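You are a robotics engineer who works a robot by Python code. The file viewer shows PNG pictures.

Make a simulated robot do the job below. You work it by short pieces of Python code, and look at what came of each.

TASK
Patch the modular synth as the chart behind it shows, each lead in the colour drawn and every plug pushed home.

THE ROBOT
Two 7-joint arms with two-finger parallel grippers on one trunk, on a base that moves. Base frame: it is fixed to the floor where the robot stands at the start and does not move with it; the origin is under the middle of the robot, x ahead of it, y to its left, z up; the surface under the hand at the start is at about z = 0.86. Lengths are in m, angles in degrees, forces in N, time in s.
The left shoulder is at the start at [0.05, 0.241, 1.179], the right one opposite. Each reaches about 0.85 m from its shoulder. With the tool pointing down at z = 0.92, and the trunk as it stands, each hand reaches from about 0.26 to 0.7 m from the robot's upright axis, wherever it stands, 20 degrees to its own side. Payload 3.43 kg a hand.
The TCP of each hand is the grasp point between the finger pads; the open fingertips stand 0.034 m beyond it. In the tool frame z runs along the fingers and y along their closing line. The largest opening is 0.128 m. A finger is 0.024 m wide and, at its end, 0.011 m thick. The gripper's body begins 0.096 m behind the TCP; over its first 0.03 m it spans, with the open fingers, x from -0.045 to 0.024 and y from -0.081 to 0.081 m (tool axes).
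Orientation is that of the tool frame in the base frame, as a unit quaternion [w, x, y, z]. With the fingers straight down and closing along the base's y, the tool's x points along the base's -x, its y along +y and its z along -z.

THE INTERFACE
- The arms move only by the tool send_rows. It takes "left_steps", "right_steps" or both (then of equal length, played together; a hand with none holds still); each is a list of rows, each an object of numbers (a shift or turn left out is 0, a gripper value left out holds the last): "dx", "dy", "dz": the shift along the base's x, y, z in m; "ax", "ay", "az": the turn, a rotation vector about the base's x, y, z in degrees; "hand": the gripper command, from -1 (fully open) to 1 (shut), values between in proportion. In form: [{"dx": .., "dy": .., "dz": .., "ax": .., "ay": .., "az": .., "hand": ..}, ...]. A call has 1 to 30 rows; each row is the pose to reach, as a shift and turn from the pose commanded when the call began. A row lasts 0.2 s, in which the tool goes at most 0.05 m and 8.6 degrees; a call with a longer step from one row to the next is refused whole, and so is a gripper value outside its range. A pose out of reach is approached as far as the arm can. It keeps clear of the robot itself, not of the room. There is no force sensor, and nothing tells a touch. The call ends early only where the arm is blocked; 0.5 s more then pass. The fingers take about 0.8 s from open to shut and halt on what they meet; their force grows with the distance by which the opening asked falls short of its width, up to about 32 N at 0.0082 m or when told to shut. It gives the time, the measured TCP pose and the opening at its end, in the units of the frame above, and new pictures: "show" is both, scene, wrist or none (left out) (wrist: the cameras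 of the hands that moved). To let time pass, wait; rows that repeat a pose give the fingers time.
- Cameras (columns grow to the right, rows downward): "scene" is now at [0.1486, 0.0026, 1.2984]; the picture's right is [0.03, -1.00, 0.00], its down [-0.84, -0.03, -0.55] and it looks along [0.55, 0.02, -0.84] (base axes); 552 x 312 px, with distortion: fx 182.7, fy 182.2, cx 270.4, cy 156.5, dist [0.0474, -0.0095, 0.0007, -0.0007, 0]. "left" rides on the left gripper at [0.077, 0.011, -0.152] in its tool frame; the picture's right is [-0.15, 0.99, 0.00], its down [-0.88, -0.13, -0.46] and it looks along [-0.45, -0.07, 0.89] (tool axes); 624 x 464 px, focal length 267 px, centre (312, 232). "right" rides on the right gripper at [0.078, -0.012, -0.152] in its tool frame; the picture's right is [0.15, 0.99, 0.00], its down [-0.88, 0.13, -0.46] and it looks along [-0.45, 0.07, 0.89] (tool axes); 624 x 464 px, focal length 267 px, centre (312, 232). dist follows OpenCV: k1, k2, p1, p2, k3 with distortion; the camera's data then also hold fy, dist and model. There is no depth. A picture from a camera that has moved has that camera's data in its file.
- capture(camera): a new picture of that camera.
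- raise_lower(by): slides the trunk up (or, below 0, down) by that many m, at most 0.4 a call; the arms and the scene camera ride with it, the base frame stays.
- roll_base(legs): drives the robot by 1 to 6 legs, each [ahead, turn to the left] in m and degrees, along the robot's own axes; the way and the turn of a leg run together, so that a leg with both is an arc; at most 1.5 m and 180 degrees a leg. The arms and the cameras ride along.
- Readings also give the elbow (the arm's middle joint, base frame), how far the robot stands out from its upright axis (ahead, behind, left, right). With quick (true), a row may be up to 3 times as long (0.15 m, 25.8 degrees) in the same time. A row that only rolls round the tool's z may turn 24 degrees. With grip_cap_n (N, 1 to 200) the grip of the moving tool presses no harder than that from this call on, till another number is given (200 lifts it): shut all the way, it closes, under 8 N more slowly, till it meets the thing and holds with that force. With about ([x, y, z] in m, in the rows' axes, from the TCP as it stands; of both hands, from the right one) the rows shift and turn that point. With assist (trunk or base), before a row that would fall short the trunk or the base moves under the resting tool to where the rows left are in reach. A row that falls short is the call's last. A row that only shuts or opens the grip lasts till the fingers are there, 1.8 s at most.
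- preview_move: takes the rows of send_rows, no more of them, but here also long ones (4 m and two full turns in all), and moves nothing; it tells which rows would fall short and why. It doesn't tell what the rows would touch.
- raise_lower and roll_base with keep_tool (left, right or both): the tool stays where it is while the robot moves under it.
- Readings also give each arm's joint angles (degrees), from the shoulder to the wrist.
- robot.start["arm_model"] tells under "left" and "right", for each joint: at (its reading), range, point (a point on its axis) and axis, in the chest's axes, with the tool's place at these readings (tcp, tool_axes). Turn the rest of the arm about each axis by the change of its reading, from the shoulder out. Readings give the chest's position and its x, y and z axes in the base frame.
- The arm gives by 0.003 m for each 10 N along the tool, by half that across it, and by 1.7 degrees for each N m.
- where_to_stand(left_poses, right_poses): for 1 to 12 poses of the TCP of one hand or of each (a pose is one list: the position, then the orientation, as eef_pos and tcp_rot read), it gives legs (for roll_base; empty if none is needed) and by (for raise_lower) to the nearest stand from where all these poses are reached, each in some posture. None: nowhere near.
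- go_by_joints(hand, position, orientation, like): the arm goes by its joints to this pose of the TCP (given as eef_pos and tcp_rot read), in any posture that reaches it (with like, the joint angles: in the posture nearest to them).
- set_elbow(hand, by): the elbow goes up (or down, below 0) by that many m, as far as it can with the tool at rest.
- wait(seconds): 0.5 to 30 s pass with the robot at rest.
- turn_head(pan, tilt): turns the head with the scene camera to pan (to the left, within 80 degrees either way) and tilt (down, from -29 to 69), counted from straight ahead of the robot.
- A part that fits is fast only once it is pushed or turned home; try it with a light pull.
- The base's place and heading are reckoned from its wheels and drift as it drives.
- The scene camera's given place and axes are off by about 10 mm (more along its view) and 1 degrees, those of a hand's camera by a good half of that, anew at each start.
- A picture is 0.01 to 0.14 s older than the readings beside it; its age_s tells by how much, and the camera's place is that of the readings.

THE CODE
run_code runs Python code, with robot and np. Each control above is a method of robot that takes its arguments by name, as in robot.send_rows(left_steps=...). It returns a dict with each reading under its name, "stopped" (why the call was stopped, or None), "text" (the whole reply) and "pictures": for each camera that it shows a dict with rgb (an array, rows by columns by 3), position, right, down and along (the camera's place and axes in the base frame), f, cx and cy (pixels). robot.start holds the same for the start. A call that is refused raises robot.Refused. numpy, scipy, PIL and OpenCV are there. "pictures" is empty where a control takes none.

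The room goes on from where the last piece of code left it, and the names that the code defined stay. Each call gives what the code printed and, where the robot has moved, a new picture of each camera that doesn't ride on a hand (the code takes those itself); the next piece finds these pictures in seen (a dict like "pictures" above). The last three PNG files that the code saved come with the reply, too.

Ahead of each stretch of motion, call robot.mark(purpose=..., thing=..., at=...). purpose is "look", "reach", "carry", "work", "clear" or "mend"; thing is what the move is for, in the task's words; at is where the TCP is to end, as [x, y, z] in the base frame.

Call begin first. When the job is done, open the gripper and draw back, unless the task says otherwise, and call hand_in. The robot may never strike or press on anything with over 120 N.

Request:
begin()

```text
The code runs in /workdir/runs/start0.
time: 0.0
left_eef_pos: [0.3347, 0.1635, 1.1314]
left_tcp_rot: [-0.001, 0.0, 1.0, 0.0]
left_grip_width: 0.1281
left_joint angles: [117.0, 44.7, -82.6, 117.9, 120.1, -103.3, 78.2]
left_elbow: [0.2586, 0.4444, 1.2892]
right_eef_pos: [0.2751, -0.1316, 1.1423]
right_tcp_rot: [0.0, 0.0, 1.0, 0.0]
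right_grip_width: 0.128
right_joint angles: [-23.2, 144.1, 62.7, 124.4, -37.3, 79.9, -110.0]
right_elbow: [0.1616, -0.4083, 1.4166]
trunk travel left (down, up): [-0.35, 0.051]
robot x, y, heading: [-0.0015, -0.0025, 0.1]
stands out: [0.379, 0.28, 0.507, 0.477]
chest position: [0.0009, 0.0007, 1.1783]
chest axes: [[1.0, 0.0, 0.0], [0.0, 1.0, 0.0], [0.0, 0.0, 1.0]]
head pan, tilt: [1.9, 56.7]
at 0 s; pictures: scene
```

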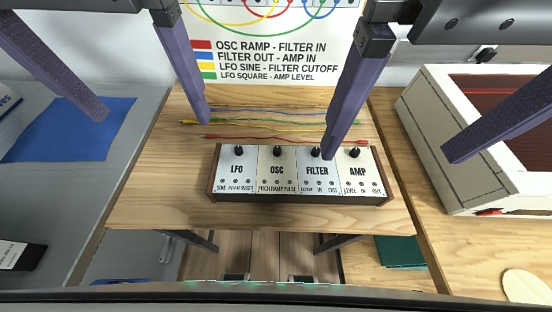

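```python
from PIL import Image
import cv2, json
print({k:v for k,v in robot.start.items() if k not in ('pictures','text')})
P={}
for c in ['scene','left','right']:
    r=robot.capture(camera=c)
    p=r['pictures'][c]; P[c]=p
    print(c,{k:v for k,v in p.items() if k!='rgb'})
    im=Image.fromarray(p['rgb'])
    s=3 if c=='scene' else 2
    im.resize((im.width*s,im.height*s),Image.LANCZOS).save(f'{c}0.png')
```

```text
{'stopped': None, 'time': 0.0, 'left_eef_pos': [0.3347, 0.1635, 1.1314], 'left_tcp_rot': [-0.001, 0.0, 1.0, 0.0], 'left_grip_width': 0.1281, 'left_joint angles': [117.0, 44.7, -82.6, 117.9, 120.1, -103.3, 78.2], 'left_elbow': [0.2586, 0.4444, 1.2892], 'right_eef_pos': [0.2751, -0.1316, 1.1423], 'right_tcp_rot': [0.0, 0.0, 1.0, 0.0], 'right_grip_width': 0.128, 'right_joint angles': [-23.2, 144.1, 62.7, 124.4, -37.3, 79.9, -110.0], 'right_elbow': [0.1616, -0.4083, 1.4166], 'trunk travel left (down, up)': [-0.35, 0.051], 'robot x, y, heading': [-0.0015, -0.0025, 0.1], 'stands out': [0.379, 0.28, 0.507, 0.477], 'chest position': [0.0009, 0.0007, 1.1783], 'chest axes': [[1.0, 0.0, 0.0], [0.0, 1.0, 0.0], [0.0, 0.0, 1.0]], 'head pan, tilt': [1.9, 56.7], 'arm_model': {'left': {'at': [117.04, 44.68, -82.57, 117.86, 120.09, -103.29, 78.16], 'range': [[-66.0, 170.0], [-23.0, 147.0], [-147.0, 147.0], [2.0, 144.0], [-164.0, 164.0], [-115.0, 115.0], [-172.0, 172.0]], 'point': [[0.05, 0.1768, 0.0], [0.05, 0.2412, 0.0], [0.1089, 0.3065, 0.0301], [0.2576, 0.445, 0.1088], [0.2934, 0.3595, 0.1408], [0.3344, 0.1653, 0.1879], [0.3344, 0.1652, 0.1329]], 'axis': [[0.0, -1.0, 0.0], [-0.4545, 0.0, 0.8907], [-0.6334, -0.7031, -0.3232], [0.5317, -0.0919, -0.8419], [-0.2011, 0.9519, -0.231], [-0.9784, -0.2067, 0.0002], [-0.0001, 0.0011, 1.0]], 'slides': [False, False, False, False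, False, False, False], 'tcp': [0.3344, 0.165, -0.0481], 'tool_axes': [[-1.0, -0.0015, -0.0001], [-0.0015, 1.0, -0.0011], [0.0001, -0.0011, -1.0]]}, 'right': {'at': [-23.21, 144.11, 62.74, 124.42, -37.32, 79.93, -109.96], 'range': [[-66.0, 170.0], [-23.0, 147.0], [-147.0, 147.0], [2.0, 144.0], [-164.0, 164.0], [-115.0, 115.0], [-172.0, 172.0]], 'point': [[0.05, -0.1767, 0.0], [0.05, -0.2411, 0.0], [0.0797, -0.2957, 0.0692], [0.1615, -0.4085, 0.2368], [0.2061, -0.3212, 0.2357], [0.2747, -0.1324, 0.2], [0.2747, -0.1324, 0.145]], 'axis': [[0.0, -1.0, 0.0], [-0.9191, 0.0, 0.3941], [0.3193, -0.5863, 0.7445], [-0.7111, 0.3711, 0.5972], [0.3363, 0.9254, -0.1746], [-0.9399, 0.3415, 0.0002], [-0.0001, 0.0003, -1.0]], 'slides': [False, False, False, False, False, False, False], 'tcp': [0.2747, -0.1323, -0.036], 'tool_axes': [[-1.0, 0.0002, 0.0001], [0.0002, 1.0, 0.0003], [-0.0001, 0.0003, -1.0]]}}}
scene {'position': array([0.1486, 0.0026, 1.2984]), 'right': array([ 0.0337, -0.9994,  0.    ]), 'down': array([-0.8353, -0.0281, -0.5491]), 'along': array([ 0.5488,  0.0185, -0.8357]), 'f': 182.7, 'cx': 270.4, 'cy': 156.5, 'fy': 182.2, 'dist': array([ 0.0474, -0.0095,  0.0007, -0.0007,  0.    ]), 'model': 'radial', 'age_s': 0.046}
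left {'position': array([0.2569, 0.1751, 1.2824]), 'right': array([ 0.1453,  0.9893, -0.0023]), 'down': array([ 0.8807, -0.1283,  0.4559]), 'along': array([ 0.4509, -0.0683, -0.89  ]), 'f': 266.7, 'cx': 312.0, 'cy': 232.0, 'age_s': 0.027}
right {'position': array([ 0.1952, -0.1435,  1.2936]), 'right': array([-0.1469,  0.9892,  0.0021]), 'down': array([0.8803, 0.1298, 0.4562]), 'along': array([ 0.4511,  0.0689, -0.8898]), 'f': 266.7, 'cx': 312.0, 'cy': 232.0, 'age_s': 0.045}
at 0 s; pictures: scene0.png, left0.png, right0.png
```

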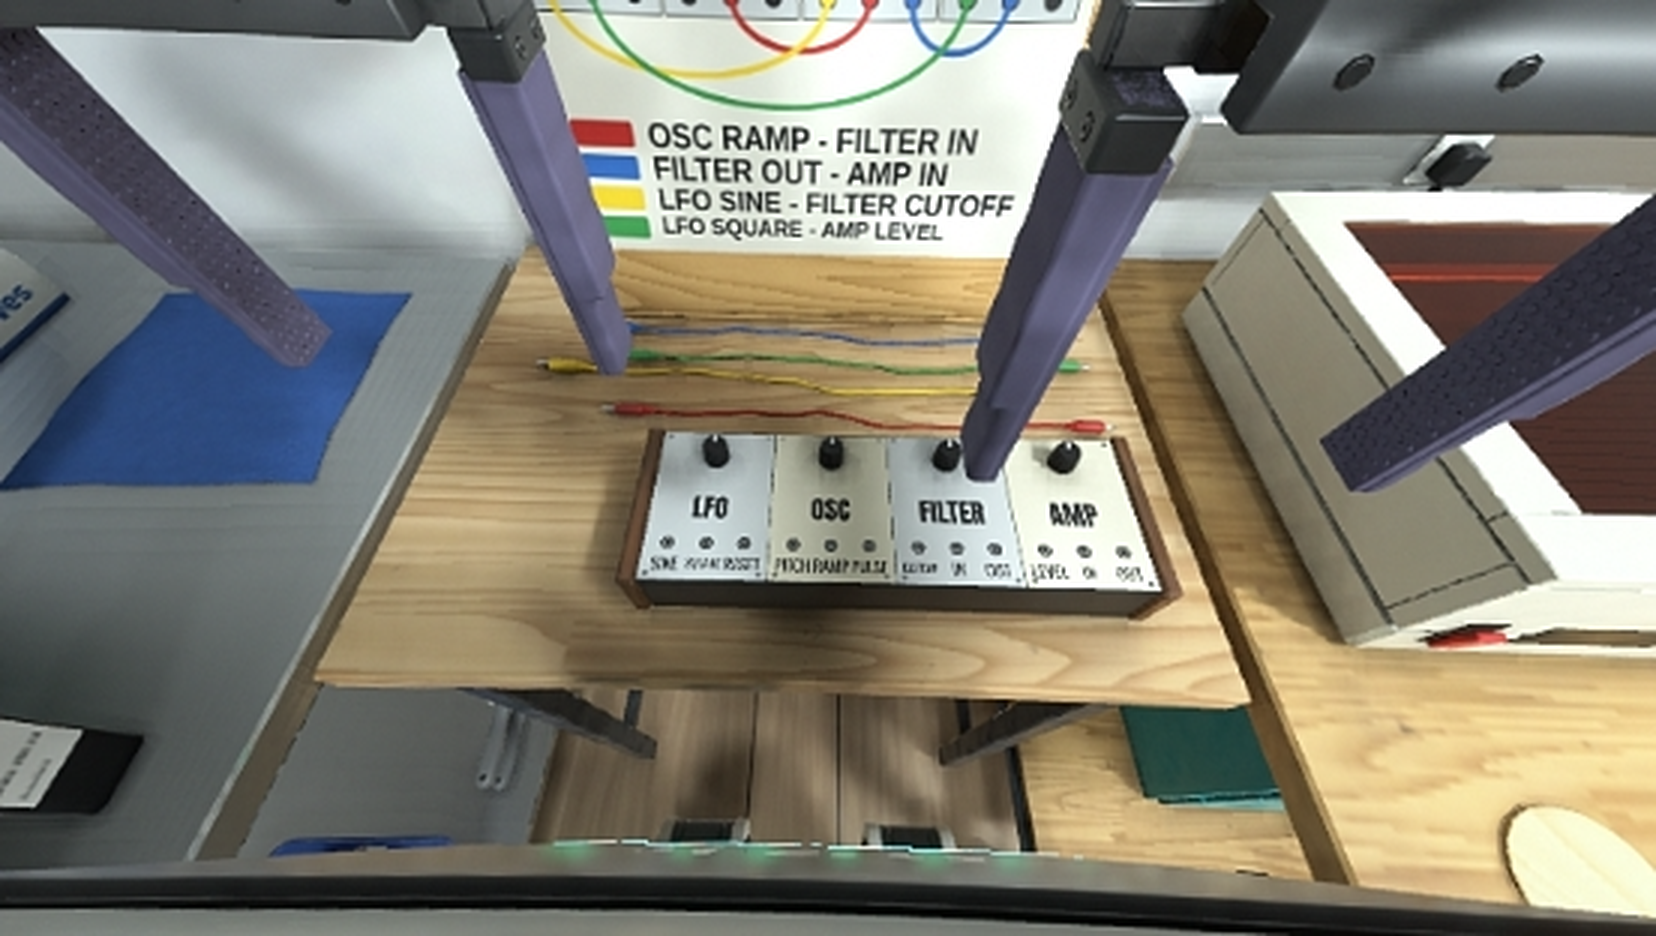

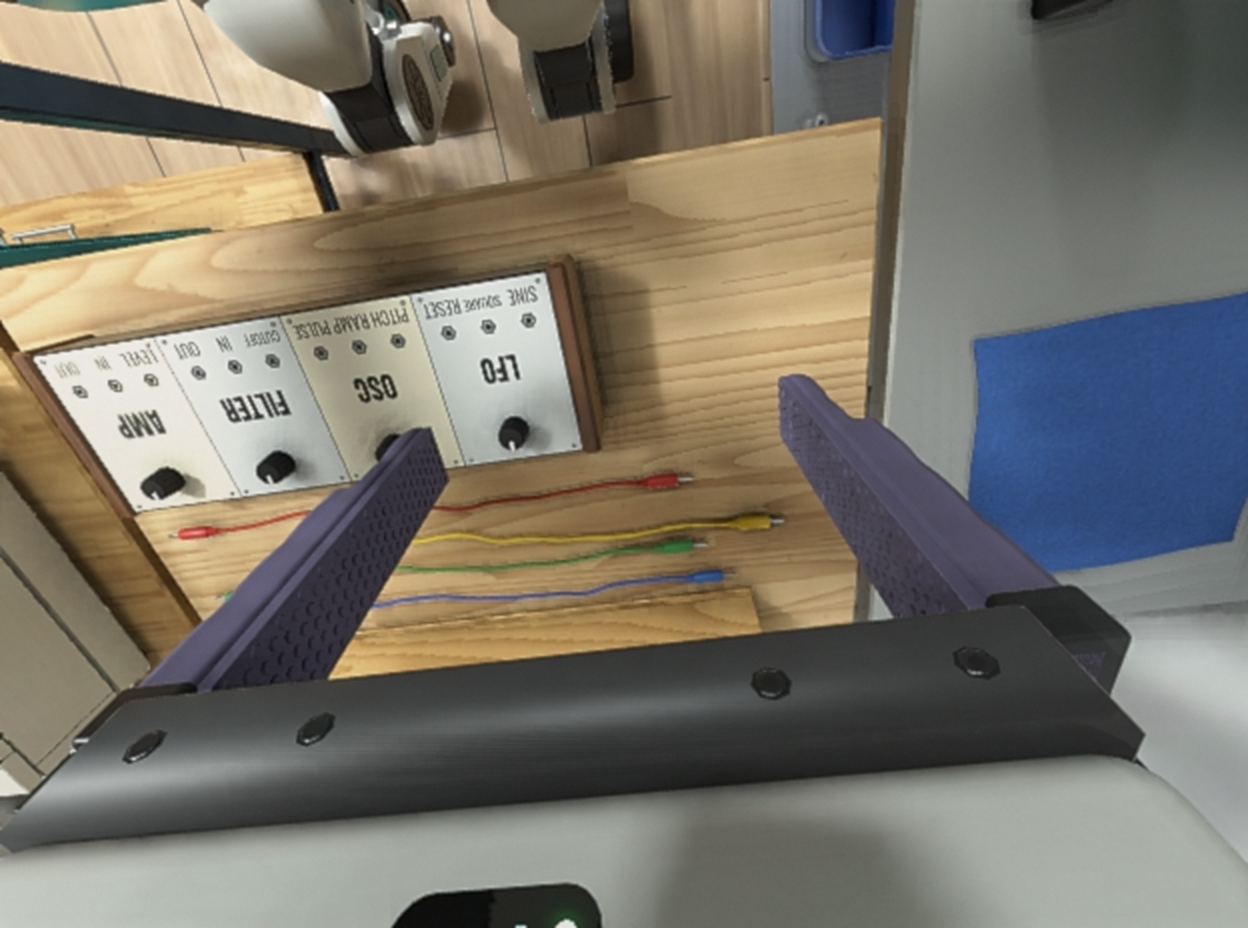

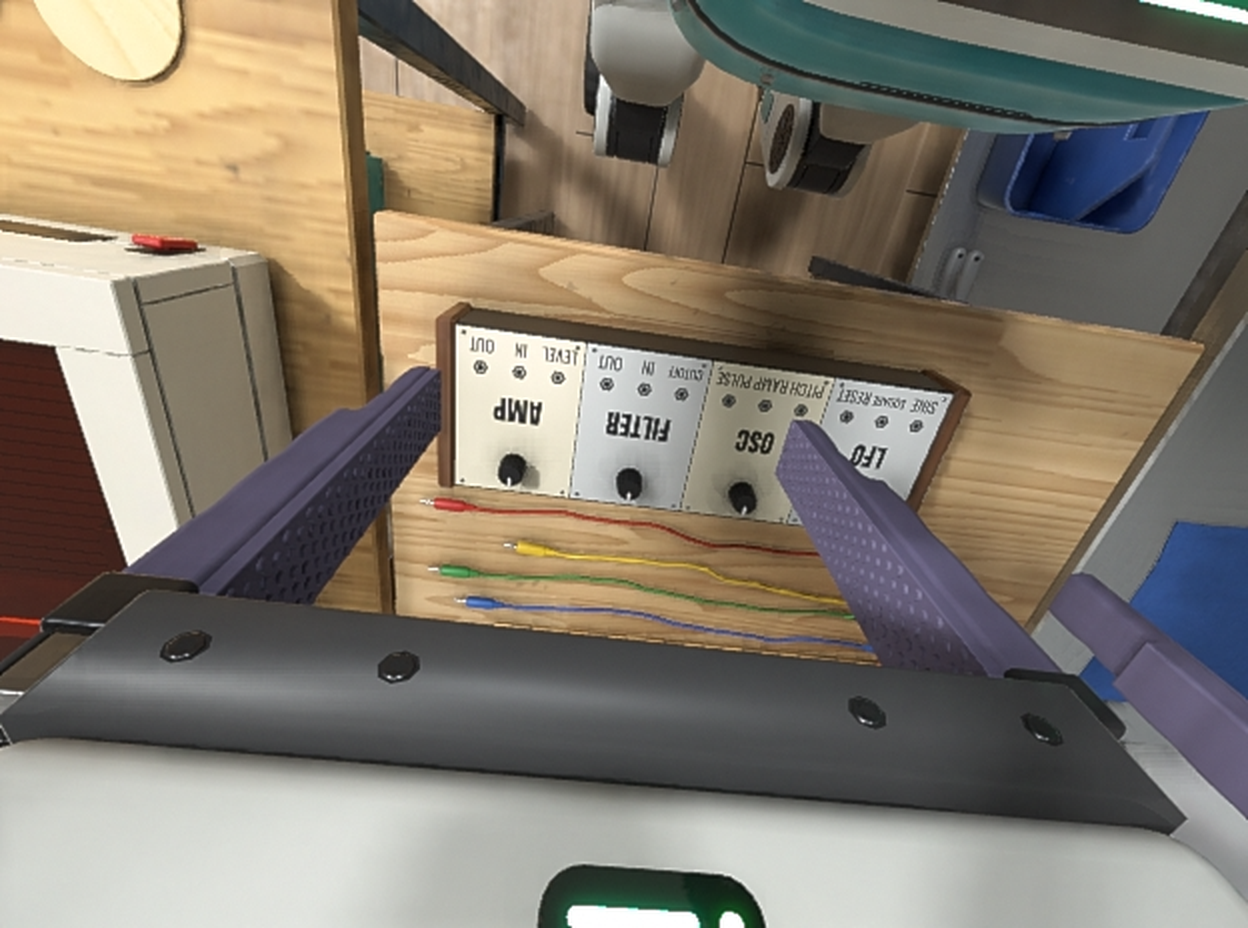

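```python
from scipy.spatial.transform import Rotation as Rot
from PIL import ImageDraw
def crop(p,box,s,name,grid=10,pts=None):
    rgb=p['rgb'] if isinstance(p,dict) else p
    im=Image.fromarray(rgb).crop(box).resize(((box[2]-box[0])*s,(box[3]-box[1])*s),Image.BICUBIC)
    d=ImageDraw.Draw(im)
    if grid:
        for x in range(-(-box[0]//grid)*grid,box[2],grid):
            X=(x-box[0]+.5)*s; d.line([X,0,X,6],fill=(255,0,255)); d.text((X+2,6),str(x),fill=(255,0,255))
        for y in range(-(-box[1]//grid)*grid,box[3],grid):
            Y=(y-box[1]+.5)*s; d.line([0,Y,6,Y],fill=(255,0,255)); d.text((8,Y-5),str(y),fill=(255,0,255))
    if pts is not None:
        for (u,v) in pts:
            X=(u-box[0]+.5)*s;Y=(v-box[1]+.5)*s
            d.line([X-4,Y,X+4,Y],fill=(255,0,255));d.line([X,Y-4,X,Y+4],fill=(255,0,255))
    if name: im.save(name)
    return im
crop(P['scene'],(170,95,400,215),7,'a.png')
crop(P['left'],(0,120,410,320),4,'b.png',20)
crop(P['right'],(190,140,500,335),5,'c.png',20)
```

```text
at 0 s; pictures: a.png, b.png, c.png
```

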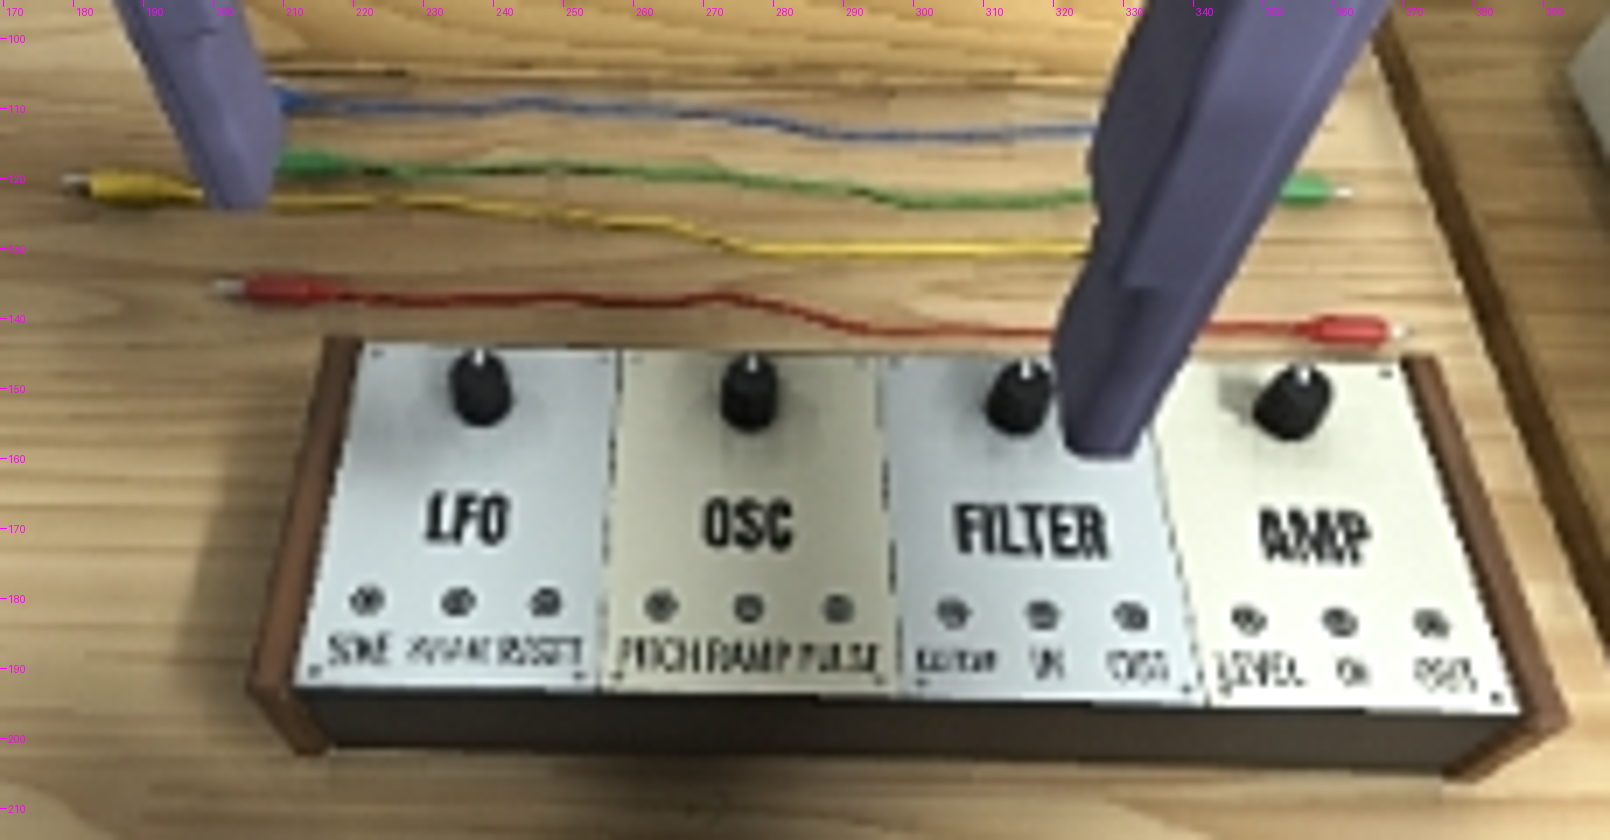

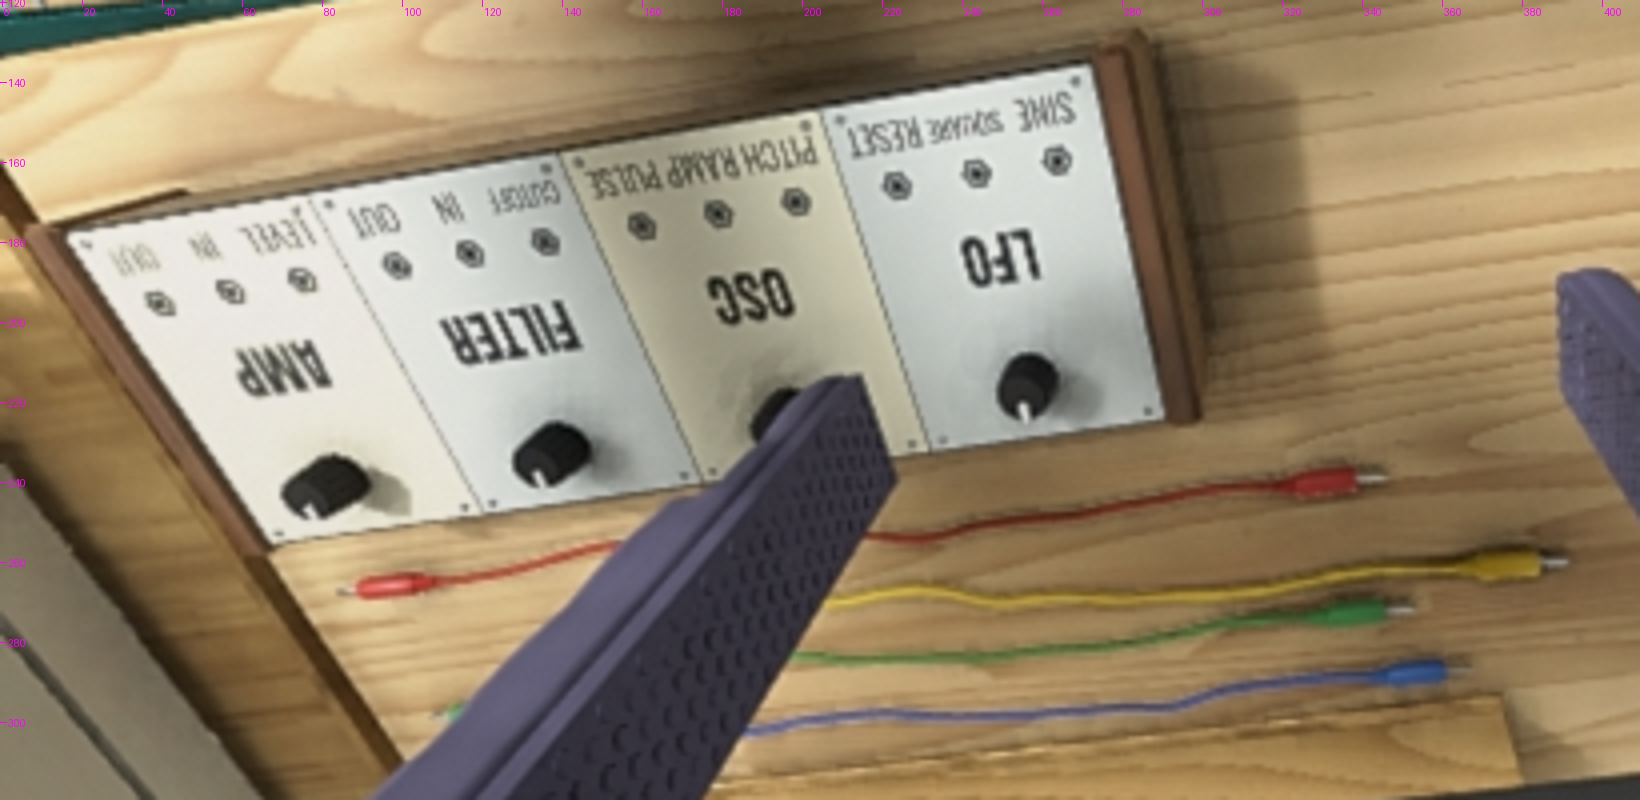

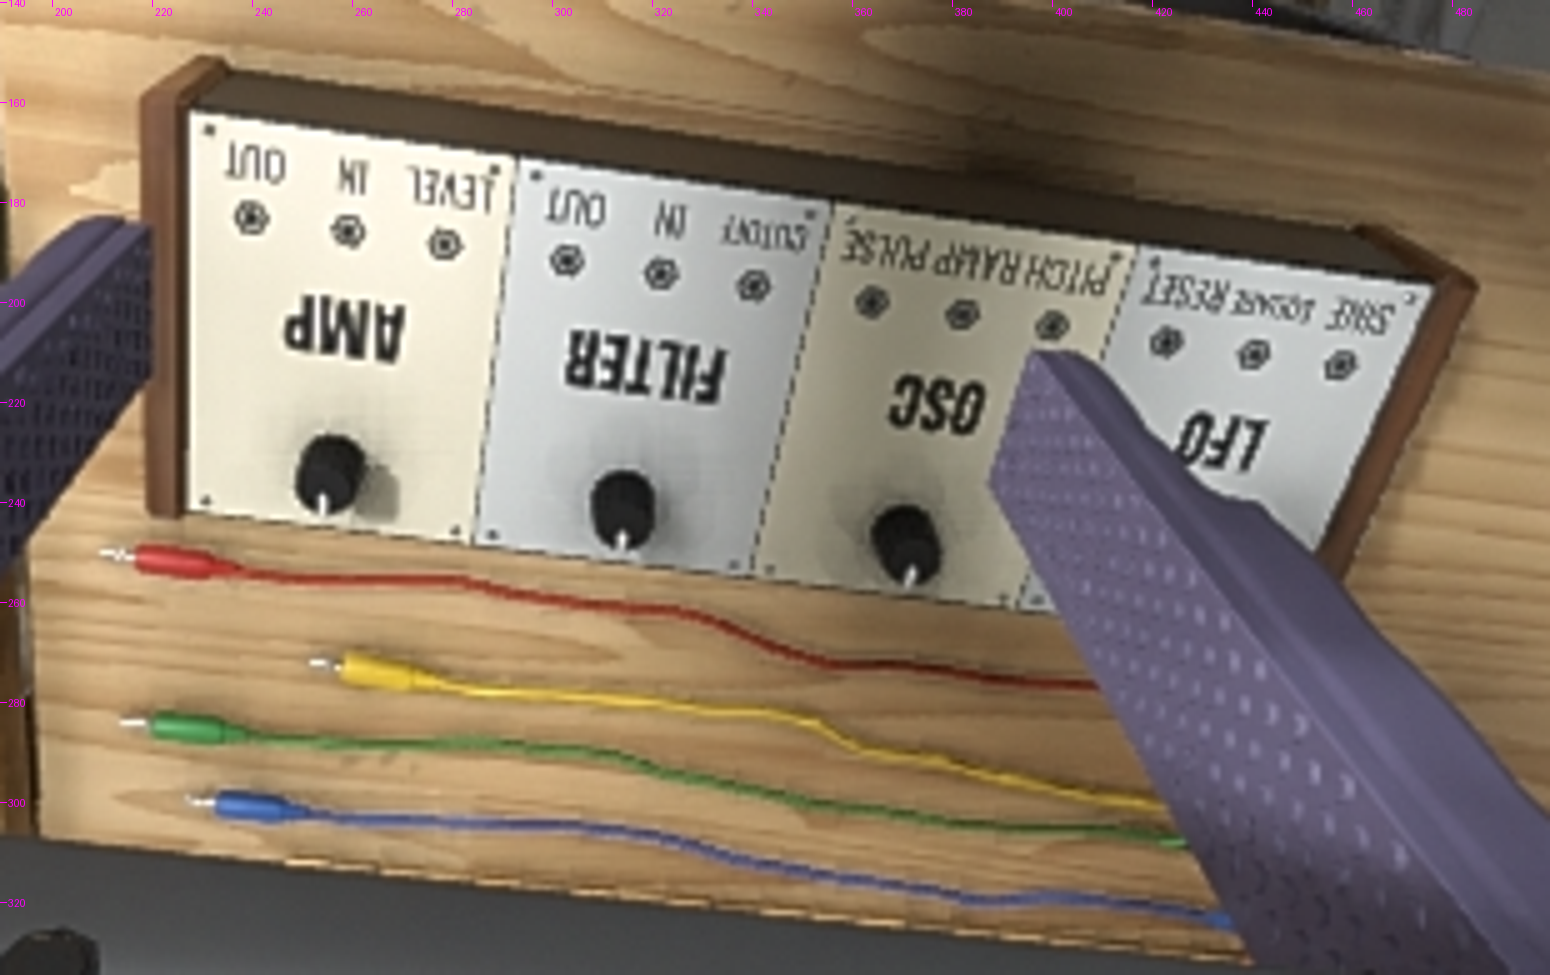

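```python
np.set_printoptions(precision=4,suppress=True,linewidth=160)
def Rc(p):
    M=np.array([p['right'],p['down'],p['along']]).T
    U,_,Vt=np.linalg.svd(M); return U@Vt
def nrm(p,u,v):
    if 'dist' in p:
        K=np.array([[p['f'],0,p['cx']],[0,p['fy'],p['cy']],[0,0,1.]])
        q=cv2.undistortPoints(np.array([[[u,v]]],float),K,np.array(p['dist'],float))[0,0]
        return np.array([q[0],q[1],1.])
    return np.array([(u-p['cx'])/p['f'],(v-p['cy'])/p['f'],1.])
def ray(p,u,v):
    d=Rc(p)@nrm(p,u,v); return np.array(p['position'],float),d/np.linalg.norm(d)
def onz(p,u,v,z):
    o,d=ray(p,u,v); return o+d*(z-o[2])/d[2]
def proj(p,X):
    q=(np.atleast_2d(X)-p['position'])@Rc(p)
    x=q[:,0]/q[:,2];y=q[:,1]/q[:,2]
    if 'dist' in p:
        k1,k2,p1,p2,k3=p['dist'];r2=x*x+y*y;g=1+k1*r2+k2*r2*r2+k3*r2**3
        x,y=x*g+2*p1*x*y+p2*(r2+2*x*x),y*g+p1*(r2+2*y*y)+2*p2*x*y
    return np.c_[x*p['f']+p['cx'],y*p.get('fy',p['f'])+p['cy']]
def tri(rs):
    A=np.zeros((3,3));b=np.zeros(3)
    for o,d in rs:
        M=np.eye(3)-np.outer(d,d);A+=M;b+=M@o
    X=np.linalg.solve(A,b)
    return X,[np.linalg.norm(np.cross(X-o,d)) for o,d in rs]
def unc(pts,b,s): return np.array(pts,float)/s+np.array(b)-.5
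JS=unc([(367,600),(458,602),(546,603),(661,605),(748,607),(838,609),(953,613),(1042,615),(1131,616),(1248,620),(1340,622),(1431,624)],(170,95),7)
JL=unc([(1057,160),(976,173),(897,186),(796,202),(719,214),(642,226),(545,241),(470,253),(397,265),(302,280),(230,292),(160,303)],(0,120),4)
JR=unc([(251,217),(348,231),(445,244),(567,261),(661,273),(754,286),(872,302),(962,314),(1052,326),(1166,342),(1253,354),(1341,366)][::-1],(190,140),5)
for i in range(12):
    X,e=tri([ray(P['left'],*JL[i]),ray(P['right'],*JR[i])])
    X2,e2=tri([ray(P['scene'],*JS[i]),ray(P['left'],*JL[i]),ray(P['right'],*JR[i])])
    print(i+1,X,np.array(e),X2,np.array(e2))
# red right plug
a=unc([(357,588),(418,584),(338,591)],(0,120),4); b=unc([(137,558),(213,566),(101,553)],(190,140),5)
for i in range(3): print(tri([ray(P['left'],*a[i]),ray(P['right'],*b[i])]))
LP={'red':[(1386,477),(1355,480),(1298,485),(1280,487)],'yellow':[(1568,562),(1539,563),(1482,567),(1463,568)],'green':[(1414,609),(1385,610),(1328,614),(1308,616)],'blue':[(1474,670),(1447,671),(1393,675),(1374,677)]}
RP={'red':[(101,553),(137,558),(213,566),(238,571)],'yellow':[(309,662),(342,667),(414,677),(438,682)],'green':[(120,722),(152,724),(222,731),(247,736)],'blue':[(186,799),(217,802),(283,809),(309,813)]}
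for c in LP:
    print(c,'L',[onz(P['left'],*q,0.865) for q in unc(LP[c],(0,120),4)])
    print(c,'R',[onz(P['right'],*q,0.865) for q in unc(RP[c],(190,140),5)])
# corners of panel
a=unc([(1092,63),(1165,420),(272,545),(67,233)],(0,120),4)
print([onz(P['left'],*q,0.91) for q in a])
```

```text
1 [0.3214 0.0995 0.9201] [0.0017 0.0017] [0.3213 0.1048 0.9273] [0.0115 0.0041 0.0087]
2 [0.3216 0.0716 0.9201] [0.0018 0.0018] [0.3218 0.077  0.9265] [0.0109 0.0039 0.0083]
3 [0.3218 0.0441 0.9203] [0.0019 0.0019] [0.3223 0.0497 0.9261] [0.0106 0.0037 0.0081]
4 [0.3219 0.0085 0.9205] [0.002 0.002] [0.3228 0.014  0.9255] [0.0099 0.0034 0.0078]
5 [ 0.3221 -0.0191  0.9203] [0.002 0.002] [ 0.3232 -0.0135  0.9249] [0.0097 0.0033 0.0076]
6 [ 0.3222 -0.0466  0.9207] [0.002 0.002] [ 0.3235 -0.0414  0.9248] [0.009  0.0029 0.0071]
7 [ 0.3225 -0.0822  0.9205] [0.0019 0.0019] [ 0.3239 -0.0773  0.924 ] [0.0083 0.0026 0.0066]
8 [ 0.3226 -0.11    0.9204] [0.002 0.002] [ 0.3242 -0.1051  0.9237] [0.008  0.0024 0.0065]
9 [ 0.3231 -0.1378  0.92  ] [0.002 0.002] [ 0.3248 -0.133   0.9234] [0.0078 0.0021 0.0064]
10 [ 0.3232 -0.1735  0.9201] [0.0021 0.0021] [ 0.3249 -0.1689  0.9234] [0.0073 0.0018 0.0062]
11 [ 0.3237 -0.2017  0.9197] [0.0021 0.0021] [ 0.3254 -0.1972  0.923 ] [0.007  0.0015 0.0061]
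12 [ 0.324  -0.2299  0.9187] [0.0022 0.0022] [ 0.3257 -0.2251  0.9225] [0.007  0.0013 0.0062]
(array([ 0.4769, -0.2798,  0.8687]), [np.float64(0.0009728731633811894), np.float64(0.0009728731633812317)])
(array([ 0.4795, -0.2528,  0.8657]), [np.float64(0.0019431106882113866), np.float64(0.001943110688211522)])
(array([ 0.4796, -0.2945,  0.8642]), [np.float64(0.0009673906533946661), np.float64(0.000967390653394668)])
red L [array([0.4904, 0.201 , 0.865 ]), array([0.49  , 0.1872, 0.865 ]), array([0.4888, 0.1618, 0.865 ]), array([0.4887, 0.1537, 0.865 ])]
red R [array([ 0.478 , -0.2939,  0.865 ]), array([ 0.4782, -0.2807,  0.865 ]), array([ 0.4776, -0.2525,  0.865 ]), array([ 0.4785, -0.2431,  0.865 ])]
yellow L [array([0.5474, 0.2807, 0.865 ]), array([0.546 , 0.2673, 0.865 ]), array([0.5445, 0.2411, 0.865 ]), array([0.5437, 0.2323, 0.865 ])]
yellow R [array([ 0.5165, -0.2148,  0.865 ]), array([ 0.517 , -0.2019,  0.865 ]), array([ 0.5177, -0.1737,  0.865 ]), array([ 0.5187, -0.1641,  0.865 ])]
green L [array([0.5637, 0.2079, 0.865 ]), array([0.5623, 0.1942, 0.865 ]), array([0.5607, 0.1671, 0.865 ]), array([0.5605, 0.1575, 0.865 ])]
green R [array([ 0.5569, -0.2885,  0.865 ]), array([ 0.556 , -0.2758,  0.865 ]), array([ 0.5555, -0.248 ,  0.865 ]), array([ 0.5566, -0.238 ,  0.865 ])]
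blue L [array([0.6043, 0.2343, 0.865 ]), array([0.6031, 0.2212, 0.865 ]), array([0.6017, 0.1947, 0.865 ]), array([0.6016, 0.1853, 0.865 ])]
blue R [array([ 0.5933, -0.2622,  0.865 ]), array([ 0.5931, -0.2495,  0.865 ]), array([ 0.5929, -0.2222,  0.865 ]), array([ 0.5935, -0.2114,  0.865 ])]
[array([0.2957, 0.1157, 0.91  ]), array([0.4279, 0.1159, 0.91  ]), array([ 0.431 , -0.2586,  0.91  ]), array([ 0.2989, -0.2578,  0.91  ])]
at 0 s; pictures: none, as the robot has not moved
```

```python
robot.mark(purpose='look',thing='chart behind the synth',at=[0.3347,0.1635,1.1314])
r=robot.turn_head(pan=0,tilt=37)
print(r['text'])
P['scene1']=r['pictures']['scene']
print({k:v for k,v in P['scene1'].items() if k!='rgb'})
crop(P['scene1'],(120,0,440,290),4,'a.png',20)
```

```text
time: 1.2
left_eef_pos: [0.3347, 0.1635, 1.1314]
left_tcp_rot: [-0.001, 0.0, 1.0, 0.0]
left_grip_width: 0.1281
left_joint angles: [117.0, 44.7, -82.6, 117.9, 120.1, -103.3, 78.2]
left_elbow: [0.2586, 0.4444, 1.2892]
right_eef_pos: [0.2751, -0.1316, 1.1423]
right_tcp_rot: [0.0, 0.0, 1.0, 0.0]
right_grip_width: 0.128
right_joint angles: [-23.2, 144.1, 62.7, 124.4, -37.3, 79.9, -110.0]
right_elbow: [0.1616, -0.4083, 1.4166]
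trunk travel left (down, up): [-0.35, 0.051]
robot x, y, heading: [-0.0015, -0.0025, 0.1]
stands out: [0.379, 0.28, 0.507, 0.477]
chest position: [0.0009, 0.0007, 1.1783]
chest axes: [[1.0, 0.0, 0.0], [0.0, 1.0, 0.0], [0.0, 0.0, 1.0]]
head pan, tilt: [-0.1, 37.1]
{'position': array([ 0.1689, -0.0002,  1.3291]), 'right': array([-0.0015, -1.    ,  0.    ]), 'down': array([-0.603 ,  0.0009, -0.7977]), 'along': array([ 0.7977, -0.0012, -0.603 ]), 'f': 182.7, 'cx': 270.4, 'cy': 156.5, 'fy': 182.2, 'dist': array([ 0.0474, -0.0095,  0.0007, -0.0007,  0.    ]), 'model': 'radial', 'age_s': 0.044}
at 1 s; pictures: scene, a.png
```

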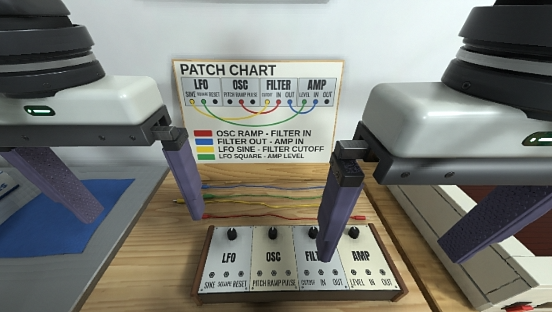

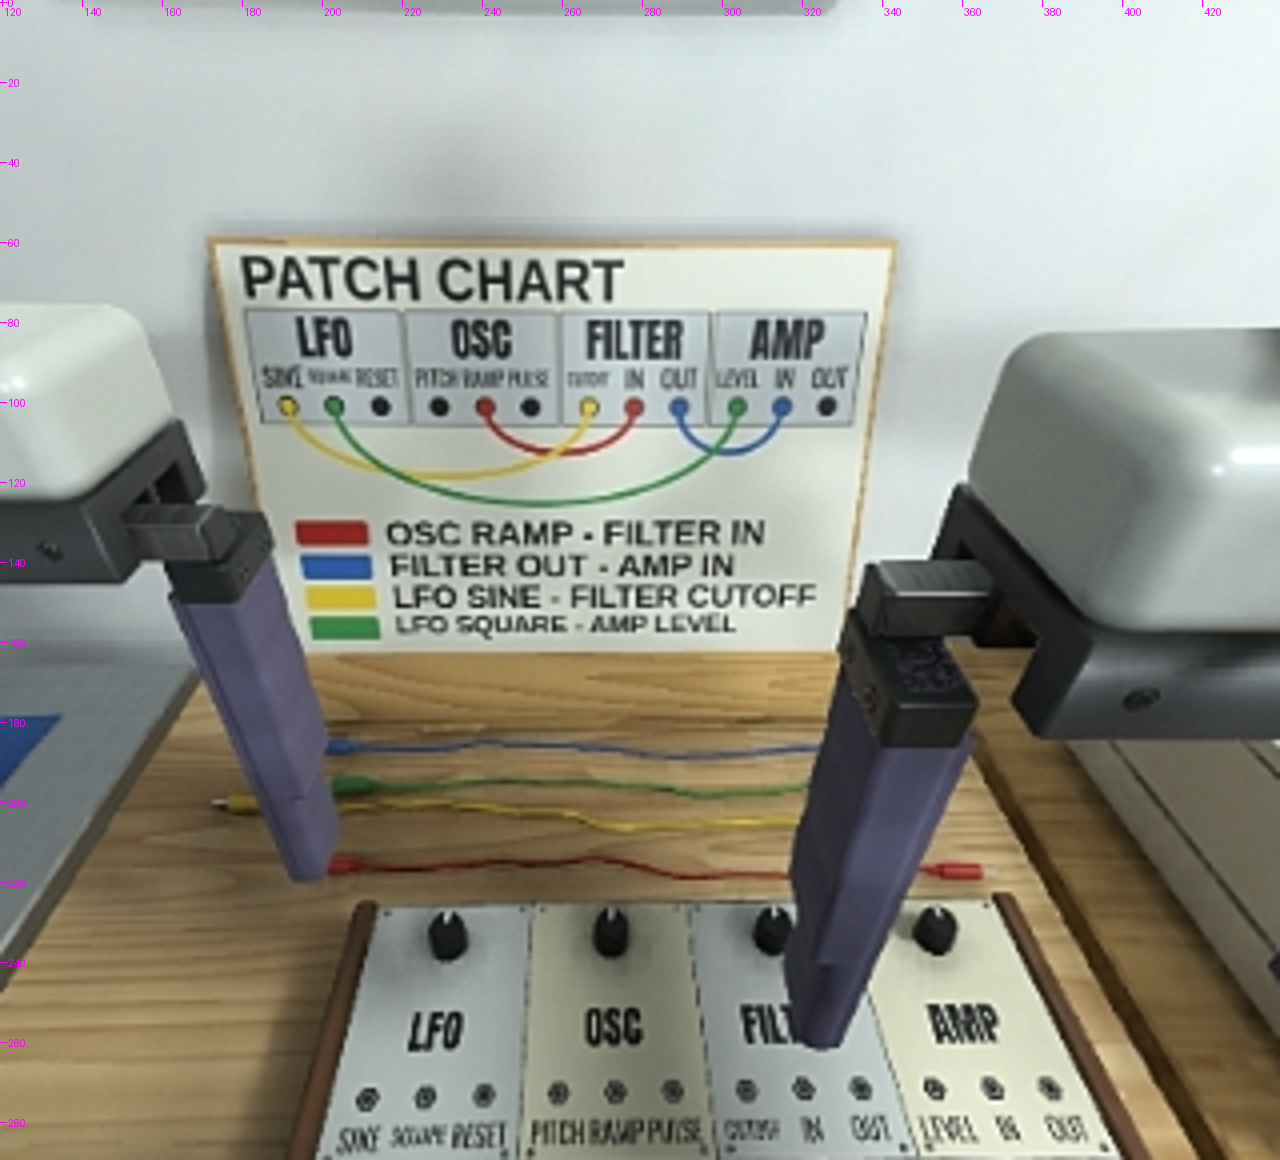

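```python
s1=P['scene1']
for q in unc([(310,653),(838,653),(560,735),(560,722)],(120,0),4): print(onz(s1,*q,0.87),onz(s1,*q,0.86))
for q in unc([(208,237),(898,241)],(120,0),4):
    o,d=ray(s1,*q); print([o+d*(x-o[0])/d[0] for x in (0.72,0.76,0.8,0.84)])
for q in unc([(1500,697),(720,785)],(0,120),4): print('L base',onz(P['left'],*q,0.87))
for q in [(196,306.5),(440,332)]: print('R base',onz(P['right'],*q,0.87))
# box on right
for n,(a,b) in {'boxtop front':((1530/3,580/3),(130/2,278/2)),'box bottom front':((1350/3,642/3),(262/2,255/2))}.items():
    print(n,tri([ray(P['scene'],*a),ray(P['right'],*b)]))
print('table corners',onz(P['right'],188,106,0.86),onz(P['right'],601,172,0.86))
AM=robot.start['arm_model']
def fk(side,q,full=False):
    m=AM[side];R=np.eye(3);t=np.zeros(3);pts=[];axs=[]
    for i in range(7):
        a=np.array(m['axis'][i]);a=a/np.linalg.norm(a);p=np.array(m['point'][i])
        pts.append(R@p+t);axs.append(R@a)
        Ri=Rot.from_rotvec(a*np.radians(q[i]-m['at'][i])).as_matrix()
        t=R@(p-Ri@p)+t;R=R@Ri
    T=R@np.array(m['tcp'])+t;Rt=R@np.array(m['tool_axes']).T
    return (T,Rt,np.array(pts),np.array(axs)) if full else (T,Rt)
from scipy.optimize import least_squares
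def ik(side,T,Rt,q0,chest=(0,0,1.1785),w=0.002):
    rg=np.array(AM[side]['range']);q0=np.clip(q0,rg[:,0]+.01,rg[:,1]-.01)
    def f(q):
        t,R=fk(side,q)
        return np.r_[(t+chest-T)*1000,np.degrees(Rot.from_matrix(R@Rt.T).as_rotvec())*5,(q-q0)*w]
    s=least_squares(f,q0,bounds=(rg[:,0],rg[:,1]),max_nfev=100)
    return s.x,np.linalg.norm(s.fun[:6])
def toolR(pin,n,al):
    pin=np.array(pin,float);pin/=np.linalg.norm(pin);n=np.array(n,float);n-=pin*(n@pin);n/=np.linalg.norm(n);a=np.radians(al)
    z=np.sin(a)*pin+np.cos(a)*n;x=np.cos(a)*pin-np.sin(a)*n
    return np.array([x,np.cross(z,x),z]).T
def quat(R):
    q=Rot.from_matrix(R).as_quat();return [q[3],q[0],q[1],q[2]]
def q2R(q): return Rot.from_quat([q[1],q[2],q[3],q[0]]).as_matrix()
def hdir(side,psi):
    s=-1 if side=='left' else 1
    return np.array([np.cos(np.radians(psi)),s*np.sin(np.radians(psi)),0])
def pv(side,cur,T,R):
    d=T-cur[0];rv=np.degrees(Rot.from_matrix(R@cur[1].T).as_rotvec())
    return dict(dx=d[0],dy=d[1],dz=d[2],ax=rv[0],ay=rv[1],az=rv[2])
C0={s:(np.array(robot.start[s+'_eef_pos']),q2R(robot.start[s+'_tcp_rot'])) for s in ('left','right')}
for side,pl,sg,jy in (('left',np.array([0.49,0.168,0.863]),1,-0.019),('right',np.array([0.478,-0.26,0.863]),-1,-0.11)):
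    R=toolR([0,sg,0],[0,0,-1],40);T=pl-R@np.array([-0.012,0,0.034])
    rows=[pv(side,C0[side],T+[0,0,0.06],R),pv(side,C0[side],T,R),pv(side,C0[side],T+[0,0,0.1],R)]
    R2=toolR([0,0,-1],hdir(side,55),40);T2=np.array([0.322,jy,0.941])-R2@np.array([-0.012,0,0.034])
    rows+=[pv(side,C0[side],T2+[0,0,0.06],R2),pv(side,C0[side],T2,R2)]
    r=robot.preview_move(**{side+'_steps':rows});print(side,r['text'])
    q=np.array(AM[side]['at'])
    print(ik(side,T,R,q),ik(side,T2,R2,q))
```

```text
[0.7357 0.2893 0.87  ] [0.748  0.2956 0.86  ]
[ 0.7347 -0.2337  0.87  ] [ 0.747  -0.2388  0.86  ]
[0.6213 0.0371 0.87  ] [0.6311 0.0379 0.86  ]
[0.6373 0.0378 0.87  ] [0.6475 0.0387 0.86  ]
[array([0.72  , 0.2603, 1.2379]), array([0.76  , 0.2792, 1.2313]), array([0.8   , 0.2981, 1.2247]), array([0.84 , 0.317, 1.218])]
[array([ 0.72  , -0.1974,  1.2367]), array([ 0.76  , -0.2117,  1.23  ]), array([ 0.8   , -0.226 ,  1.2233]), array([ 0.84  , -0.2404,  1.2166])]
L base [0.6188 0.2454 0.87  ]
L base [ 0.6193 -0.1568  0.87  ]
R base [ 0.6175 -0.3239  0.87  ]
R base [0.6146 0.2061 0.87  ]
boxtop front (array([ 0.2777, -0.386 ,  1.0048]), [np.float64(0.006087295437472003), np.float64(0.006087295437471934)])
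box bottom front (array([ 0.2814, -0.397 ,  0.8743]), [np.float64(0.006103697345028598), np.float64(0.006103697345028675)])
table corners [ 0.2357 -0.3208  0.86  ] [0.2363 0.3432 0.86  ]
left left hand would fall short: row 4, 5 (row 4: joint 4 at its end (1 is at the shoulder); short by 0.039 m and 16.0 degrees; the last pose is in reach with the trunk moved by -0.25 m; with assist the robot looks for a place from which the rows are in reach)
(array([  94.2618,    4.7846, -116.0629,   74.3904,   86.3039, -103.6425,  -22.4273]), np.float64(0.0003761986934843498)) (array([ 124.2081,   16.5645, -144.3596,  144.    ,   -3.3936,  -40.7299,  126.4108]), np.float64(37.457480895865764))
right right hand would fall short: row 1, 2, 3, 4, 5 (row 1: joint 1, 2 at its end (1 is at the shoulder); short by 0.153 m and 49.0 degrees; the last pose is in reach with the trunk moved by -0.25 m; with assist the robot looks for a place from which the rows are in reach)
(array([ -66.    ,  147.    ,   46.3273,  123.59  , -104.9882,   85.6889, -172.    ]), np.float64(130.83419243553453)) (array([ -41.6704,  100.3676,   13.457 ,  144.    , -112.4757,   16.1024, -172.    ]), np.float64(44.07090198650906))
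at 1 s; pictures: scene
```

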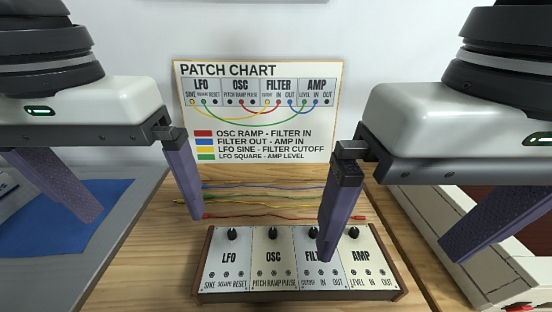

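```python
import time
def ikn(side,T,Rt,q,chest,it=40,center=0.0):
    rg=np.array(AM[side]['range']);q=np.array(q,float)
    for k in range(it):
        t,R,p,a=fk(side,q,True)
        e=np.r_[T-chest-t,0.3*Rot.from_matrix(Rt@R.T).as_rotvec()]
        J=np.r_[np.cross(a,t-p).T,0.3*a.T]
        Jp=J.T@np.linalg.inv(J@J.T+1e-5*np.eye(6))
        dq=np.degrees(Jp@e)
        if center and k<it-5:
            g=np.exp(-(q-rg[:,0])/12)-np.exp(-(rg[:,1]-q)/12)
            dq+=(np.eye(7)-Jp@J)@(center*g/max(1,np.abs(g).max()))
        m=np.abs(dq).max()
        if m>15:dq*=15/m
        q=q+dq
        if m<1e-3:break
    return q,np.linalg.norm(e),np.min(np.minimum(q-rg[:,0],rg[:,1]-q))
AL=40
OFF=np.array([-0.012,0,0.034])
PL={'red':((0.49,0.168),(0.478,-0.26)),'blue':((0.602,0.201),(0.593,-0.229)),'yellow':((0.545,0.247),(0.5175,-0.181)),'green':((0.561,0.173),(0.5555,-0.255))}
JY={'red':(0.0-0.019,-0.11),'blue':(-0.138,-0.2017),'yellow':(0.0995,-0.082),'green':(0.0716,-0.1735)}
def pickpose(side,c,al=AL):
    i=0 if side=='left' else 1
    R=toolR([0,1-2*i,0],[0,0,-1],al);return np.r_[PL[c][i],0.861]-R@OFF,R
def inspose(side,c,psi,al=AL):
    i=0 if side=='left' else 1
    R=toolR([0,0,-1],hdir(side,psi),al);return np.array([0.322,JY[c][i],0.941])+0.005*hdir(side,psi)-R@OFF,R
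t0=time.time()
seeds={'left':[[94,5,-116,74,86,-103,-22],[94,5,-116,74,-94,103,158]],'right':[[94,5,116,74,-86,-103,22],[94,5,116,74,94,103,-158],[94,5,116,74,94,103,158],[0,100,60,80,-40,100,0]]}
for side in seeds:
    for sd in seeds[side]:
        for c in ('red','blue'):
            for b in (0,0.05):
                q,e,m=ikn(side,*pickpose(side,c),sd,np.array([b,0,1.1785]),center=8)
                print(side,c,b,q.round(0),round(e,4),round(m,1),fk(side,q,True)[2][3].round(2))
print(time.time()-t0)
```

```text
left red 0 [  98.    3. -122.   74.   92.  -99.  -22.] 0.0 16.1 [0.36 0.24 0.03]
left red 0.05 [ 101.    5. -123.   88.   95.  -98.  -12.] 0.0 17.3 [0.36 0.25 0.05]
left blue 0 [  86.   -6. -115.   32.   77.  -99.  -52.] 0.0 16.1 [ 0.36  0.19 -0.03]
left blue 0.05 [  93.    3. -120.   59.   85.  -99.  -36.] 0.0 16.1 [0.36 0.24 0.01]
left red 0 [  98.    2. -123.   74.  -88.   99.  158.] 0.0 14.3 [0.36 0.24 0.03]
left red 0.05 [ 102.    4. -125.   88.  -83.   96.  167.] 0.0 4.6 [0.36 0.25 0.05]
left blue 0 [  86.   -6. -115.   32. -102.   99.  128.] 0.0 16.2 [ 0.36  0.19 -0.03]
left blue 0.05 [  93.    3. -120.   58.  -95.   99.  144.] 0.0 16.0 [0.36 0.24 0.01]
right red 0 [120. -41. 161.  89.  -0.  47. 113.] 0.0 -18.4 [ 0.26 -0.04  0.1 ]
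right red 0.05 [127. -45. 168. 101.   1.  40. 115.] 0.0 -22.1 [ 0.24 -0.02  0.12]
right blue 0 [ 97. -32. 142.  44.   5.  71. 108.] 0.0 -9.3 [ 0.32 -0.09  0.02]
right blue 0.05 [109. -38. 153.  66.   1.  60. 112.] 0.0 -15.1 [ 0.29 -0.06  0.06]
right red 0 [122. -37. 167.  89. 171. -47. -61.] 0.0 -20.1 [ 0.27 -0.06  0.11]
right red 0.05 [128. -41. 172. 101. 172. -41. -58.] 0.0 -25.5 [ 0.25 -0.04  0.13]
right blue 0 [100. -28. 157.  44. 170. -71. -66.] 0.0 -9.6 [ 0.33 -0.1   0.03]
right blue 0.05 [111. -34. 162.  66. 171. -61. -63.] 0.0 -14.7 [ 0.3  -0.07  0.07]
right red 0 [ 84. -61. 101.  89.  52.  60.  79.] 0.0 -38.5 [ 0.21  0.02 -0.02]
right red 0.05 [ 86. -69. 104. 101.  54.  56.  76.] 0.0 -46.4 [ 0.18  0.04 -0.01]
right blue 0 [ 78. -39.  88.  44.  52.  79.  93.] 0.0 -16.4 [ 0.3  -0.06 -0.05]
right blue 0.05 [ 81. -52.  94.  66.  49.  71.  87.] 0.0 -28.6 [ 0.26 -0.01 -0.04]
right red 0 [-77. 163.  53.  89. -92.  94. 158.] 0.0 -16.2 [ 0.35 -0.32  0.05]
right red 0.05 [-75. 161.  52. 101. -91.  94. 167.] 0.0 -13.7 [ 0.34 -0.33  0.07]
right blue 0 [-89. 180.  57.  44. -95.  96. 133.] 0.0 -32.5 [ 0.36 -0.23 -0.  ]
right blue 0.05 [-84. 172.  57.  66. -93.  97. 146.] 0.0 -25.2 [ 0.36 -0.27  0.02]
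0.9753186702728271
at 1 s; pictures: none, as the robot has not moved
```

```python
rng=np.random.default_rng(0)
def search(side,T,R,chest,n=60):
    rg=np.array(AM[side]['range']);out=[]
    for k in range(n):
        q,e,m=ikn(side,T,R,rng.uniform(rg[:,0],rg[:,1]),np.array(chest),it=60,center=6)
        if e<1e-3 and m>0 and not any(np.abs(q-o[0]).max()<25 for o in out): out.append((q,m))
    return sorted(out,key=lambda o:-o[1])
for c,b in (('red',0),('blue',0.03)):
    for q,m in search('right',*pickpose('right',c),[b,0,1.1785]): print(c,q.round(0),round(m,1),fk('right',q,True)[2][3].round(2))
for s in ('left','right'):
    T,R,p,a=fk(s,np.zeros(7),True);print(s,T,R,p,a,sep='\n')
```

```text
red [ 105.   15. -131.   89.  -89.   92.  158.] 14.1 [ 0.35 -0.31  0.06]
red [  84.   25. -101.   89. -112.  113.  154.] 1.9 [ 0.34 -0.35 -0.03]
red [ 30. -23.  -3.  89. 114. 115.  72.] 0.2 [ 0.21 -0.12 -0.24]
blue [  91.    7. -116.   58. -101.  100.  141.] 14.9 [ 0.36 -0.26 -0.  ]
blue [  87.    9. -107.   58.   71. -105.  -41.] 10.4 [ 0.36 -0.27 -0.02]
blue [ 48. -20.  -3.  58. 126. 113.  88.] 2.5 [ 0.28 -0.14 -0.18]
blue [  48.  -19.   -5.   58.  -52. -113.  -91.] 1.6 [ 0.28 -0.14 -0.18]
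left
[ 0.0498  0.2411 -0.8459]
[[-1.      0.     -0.0002]
 [ 0.      1.      0.0002]
 [ 0.0002  0.0002 -1.    ]]
[[ 0.05    0.1768  0.    ]
 [ 0.05    0.2412  0.    ]
 [ 0.05    0.2411 -0.0929]
 [ 0.07    0.241  -0.31  ]
 [ 0.0499  0.2411 -0.4059]
 [ 0.0498  0.2411 -0.6099]
 [ 0.0498  0.2411 -0.6649]]
[[ 0.     -1.      0.    ]
 [ 1.      0.     -0.0001]
 [ 0.0001  0.0001  1.    ]
 [-0.     -1.      0.    ]
 [ 0.0002 -0.0001  1.    ]
 [ 0.     -1.     -0.0001]
 [ 0.0002 -0.0002  1.    ]]
right
[ 0.0502 -0.241  -0.8461]
[[-1.     -0.0002  0.    ]
 [-0.0002  1.     -0.    ]
 [-0.     -0.     -1.    ]]
[[ 0.05   -0.1767  0.    ]
 [ 0.05   -0.2411  0.    ]
 [ 0.05   -0.241  -0.093 ]
 [ 0.0701 -0.2411 -0.31  ]
 [ 0.0501 -0.2411 -0.406 ]
 [ 0.0502 -0.2411 -0.6101]
 [ 0.0502 -0.2411 -0.6651]]
[[ 0.     -1.      0.    ]
 [-1.      0.     -0.    ]
 [ 0.0001  0.0001 -1.    ]
 [ 0.0001 -1.     -0.0001]
 [-0.      0.0001 -1.    ]
 [ 0.0002 -1.      0.    ]
 [ 0.     -0.     -1.    ]]
at 1 s; pictures: none, as the robot has not moved
```

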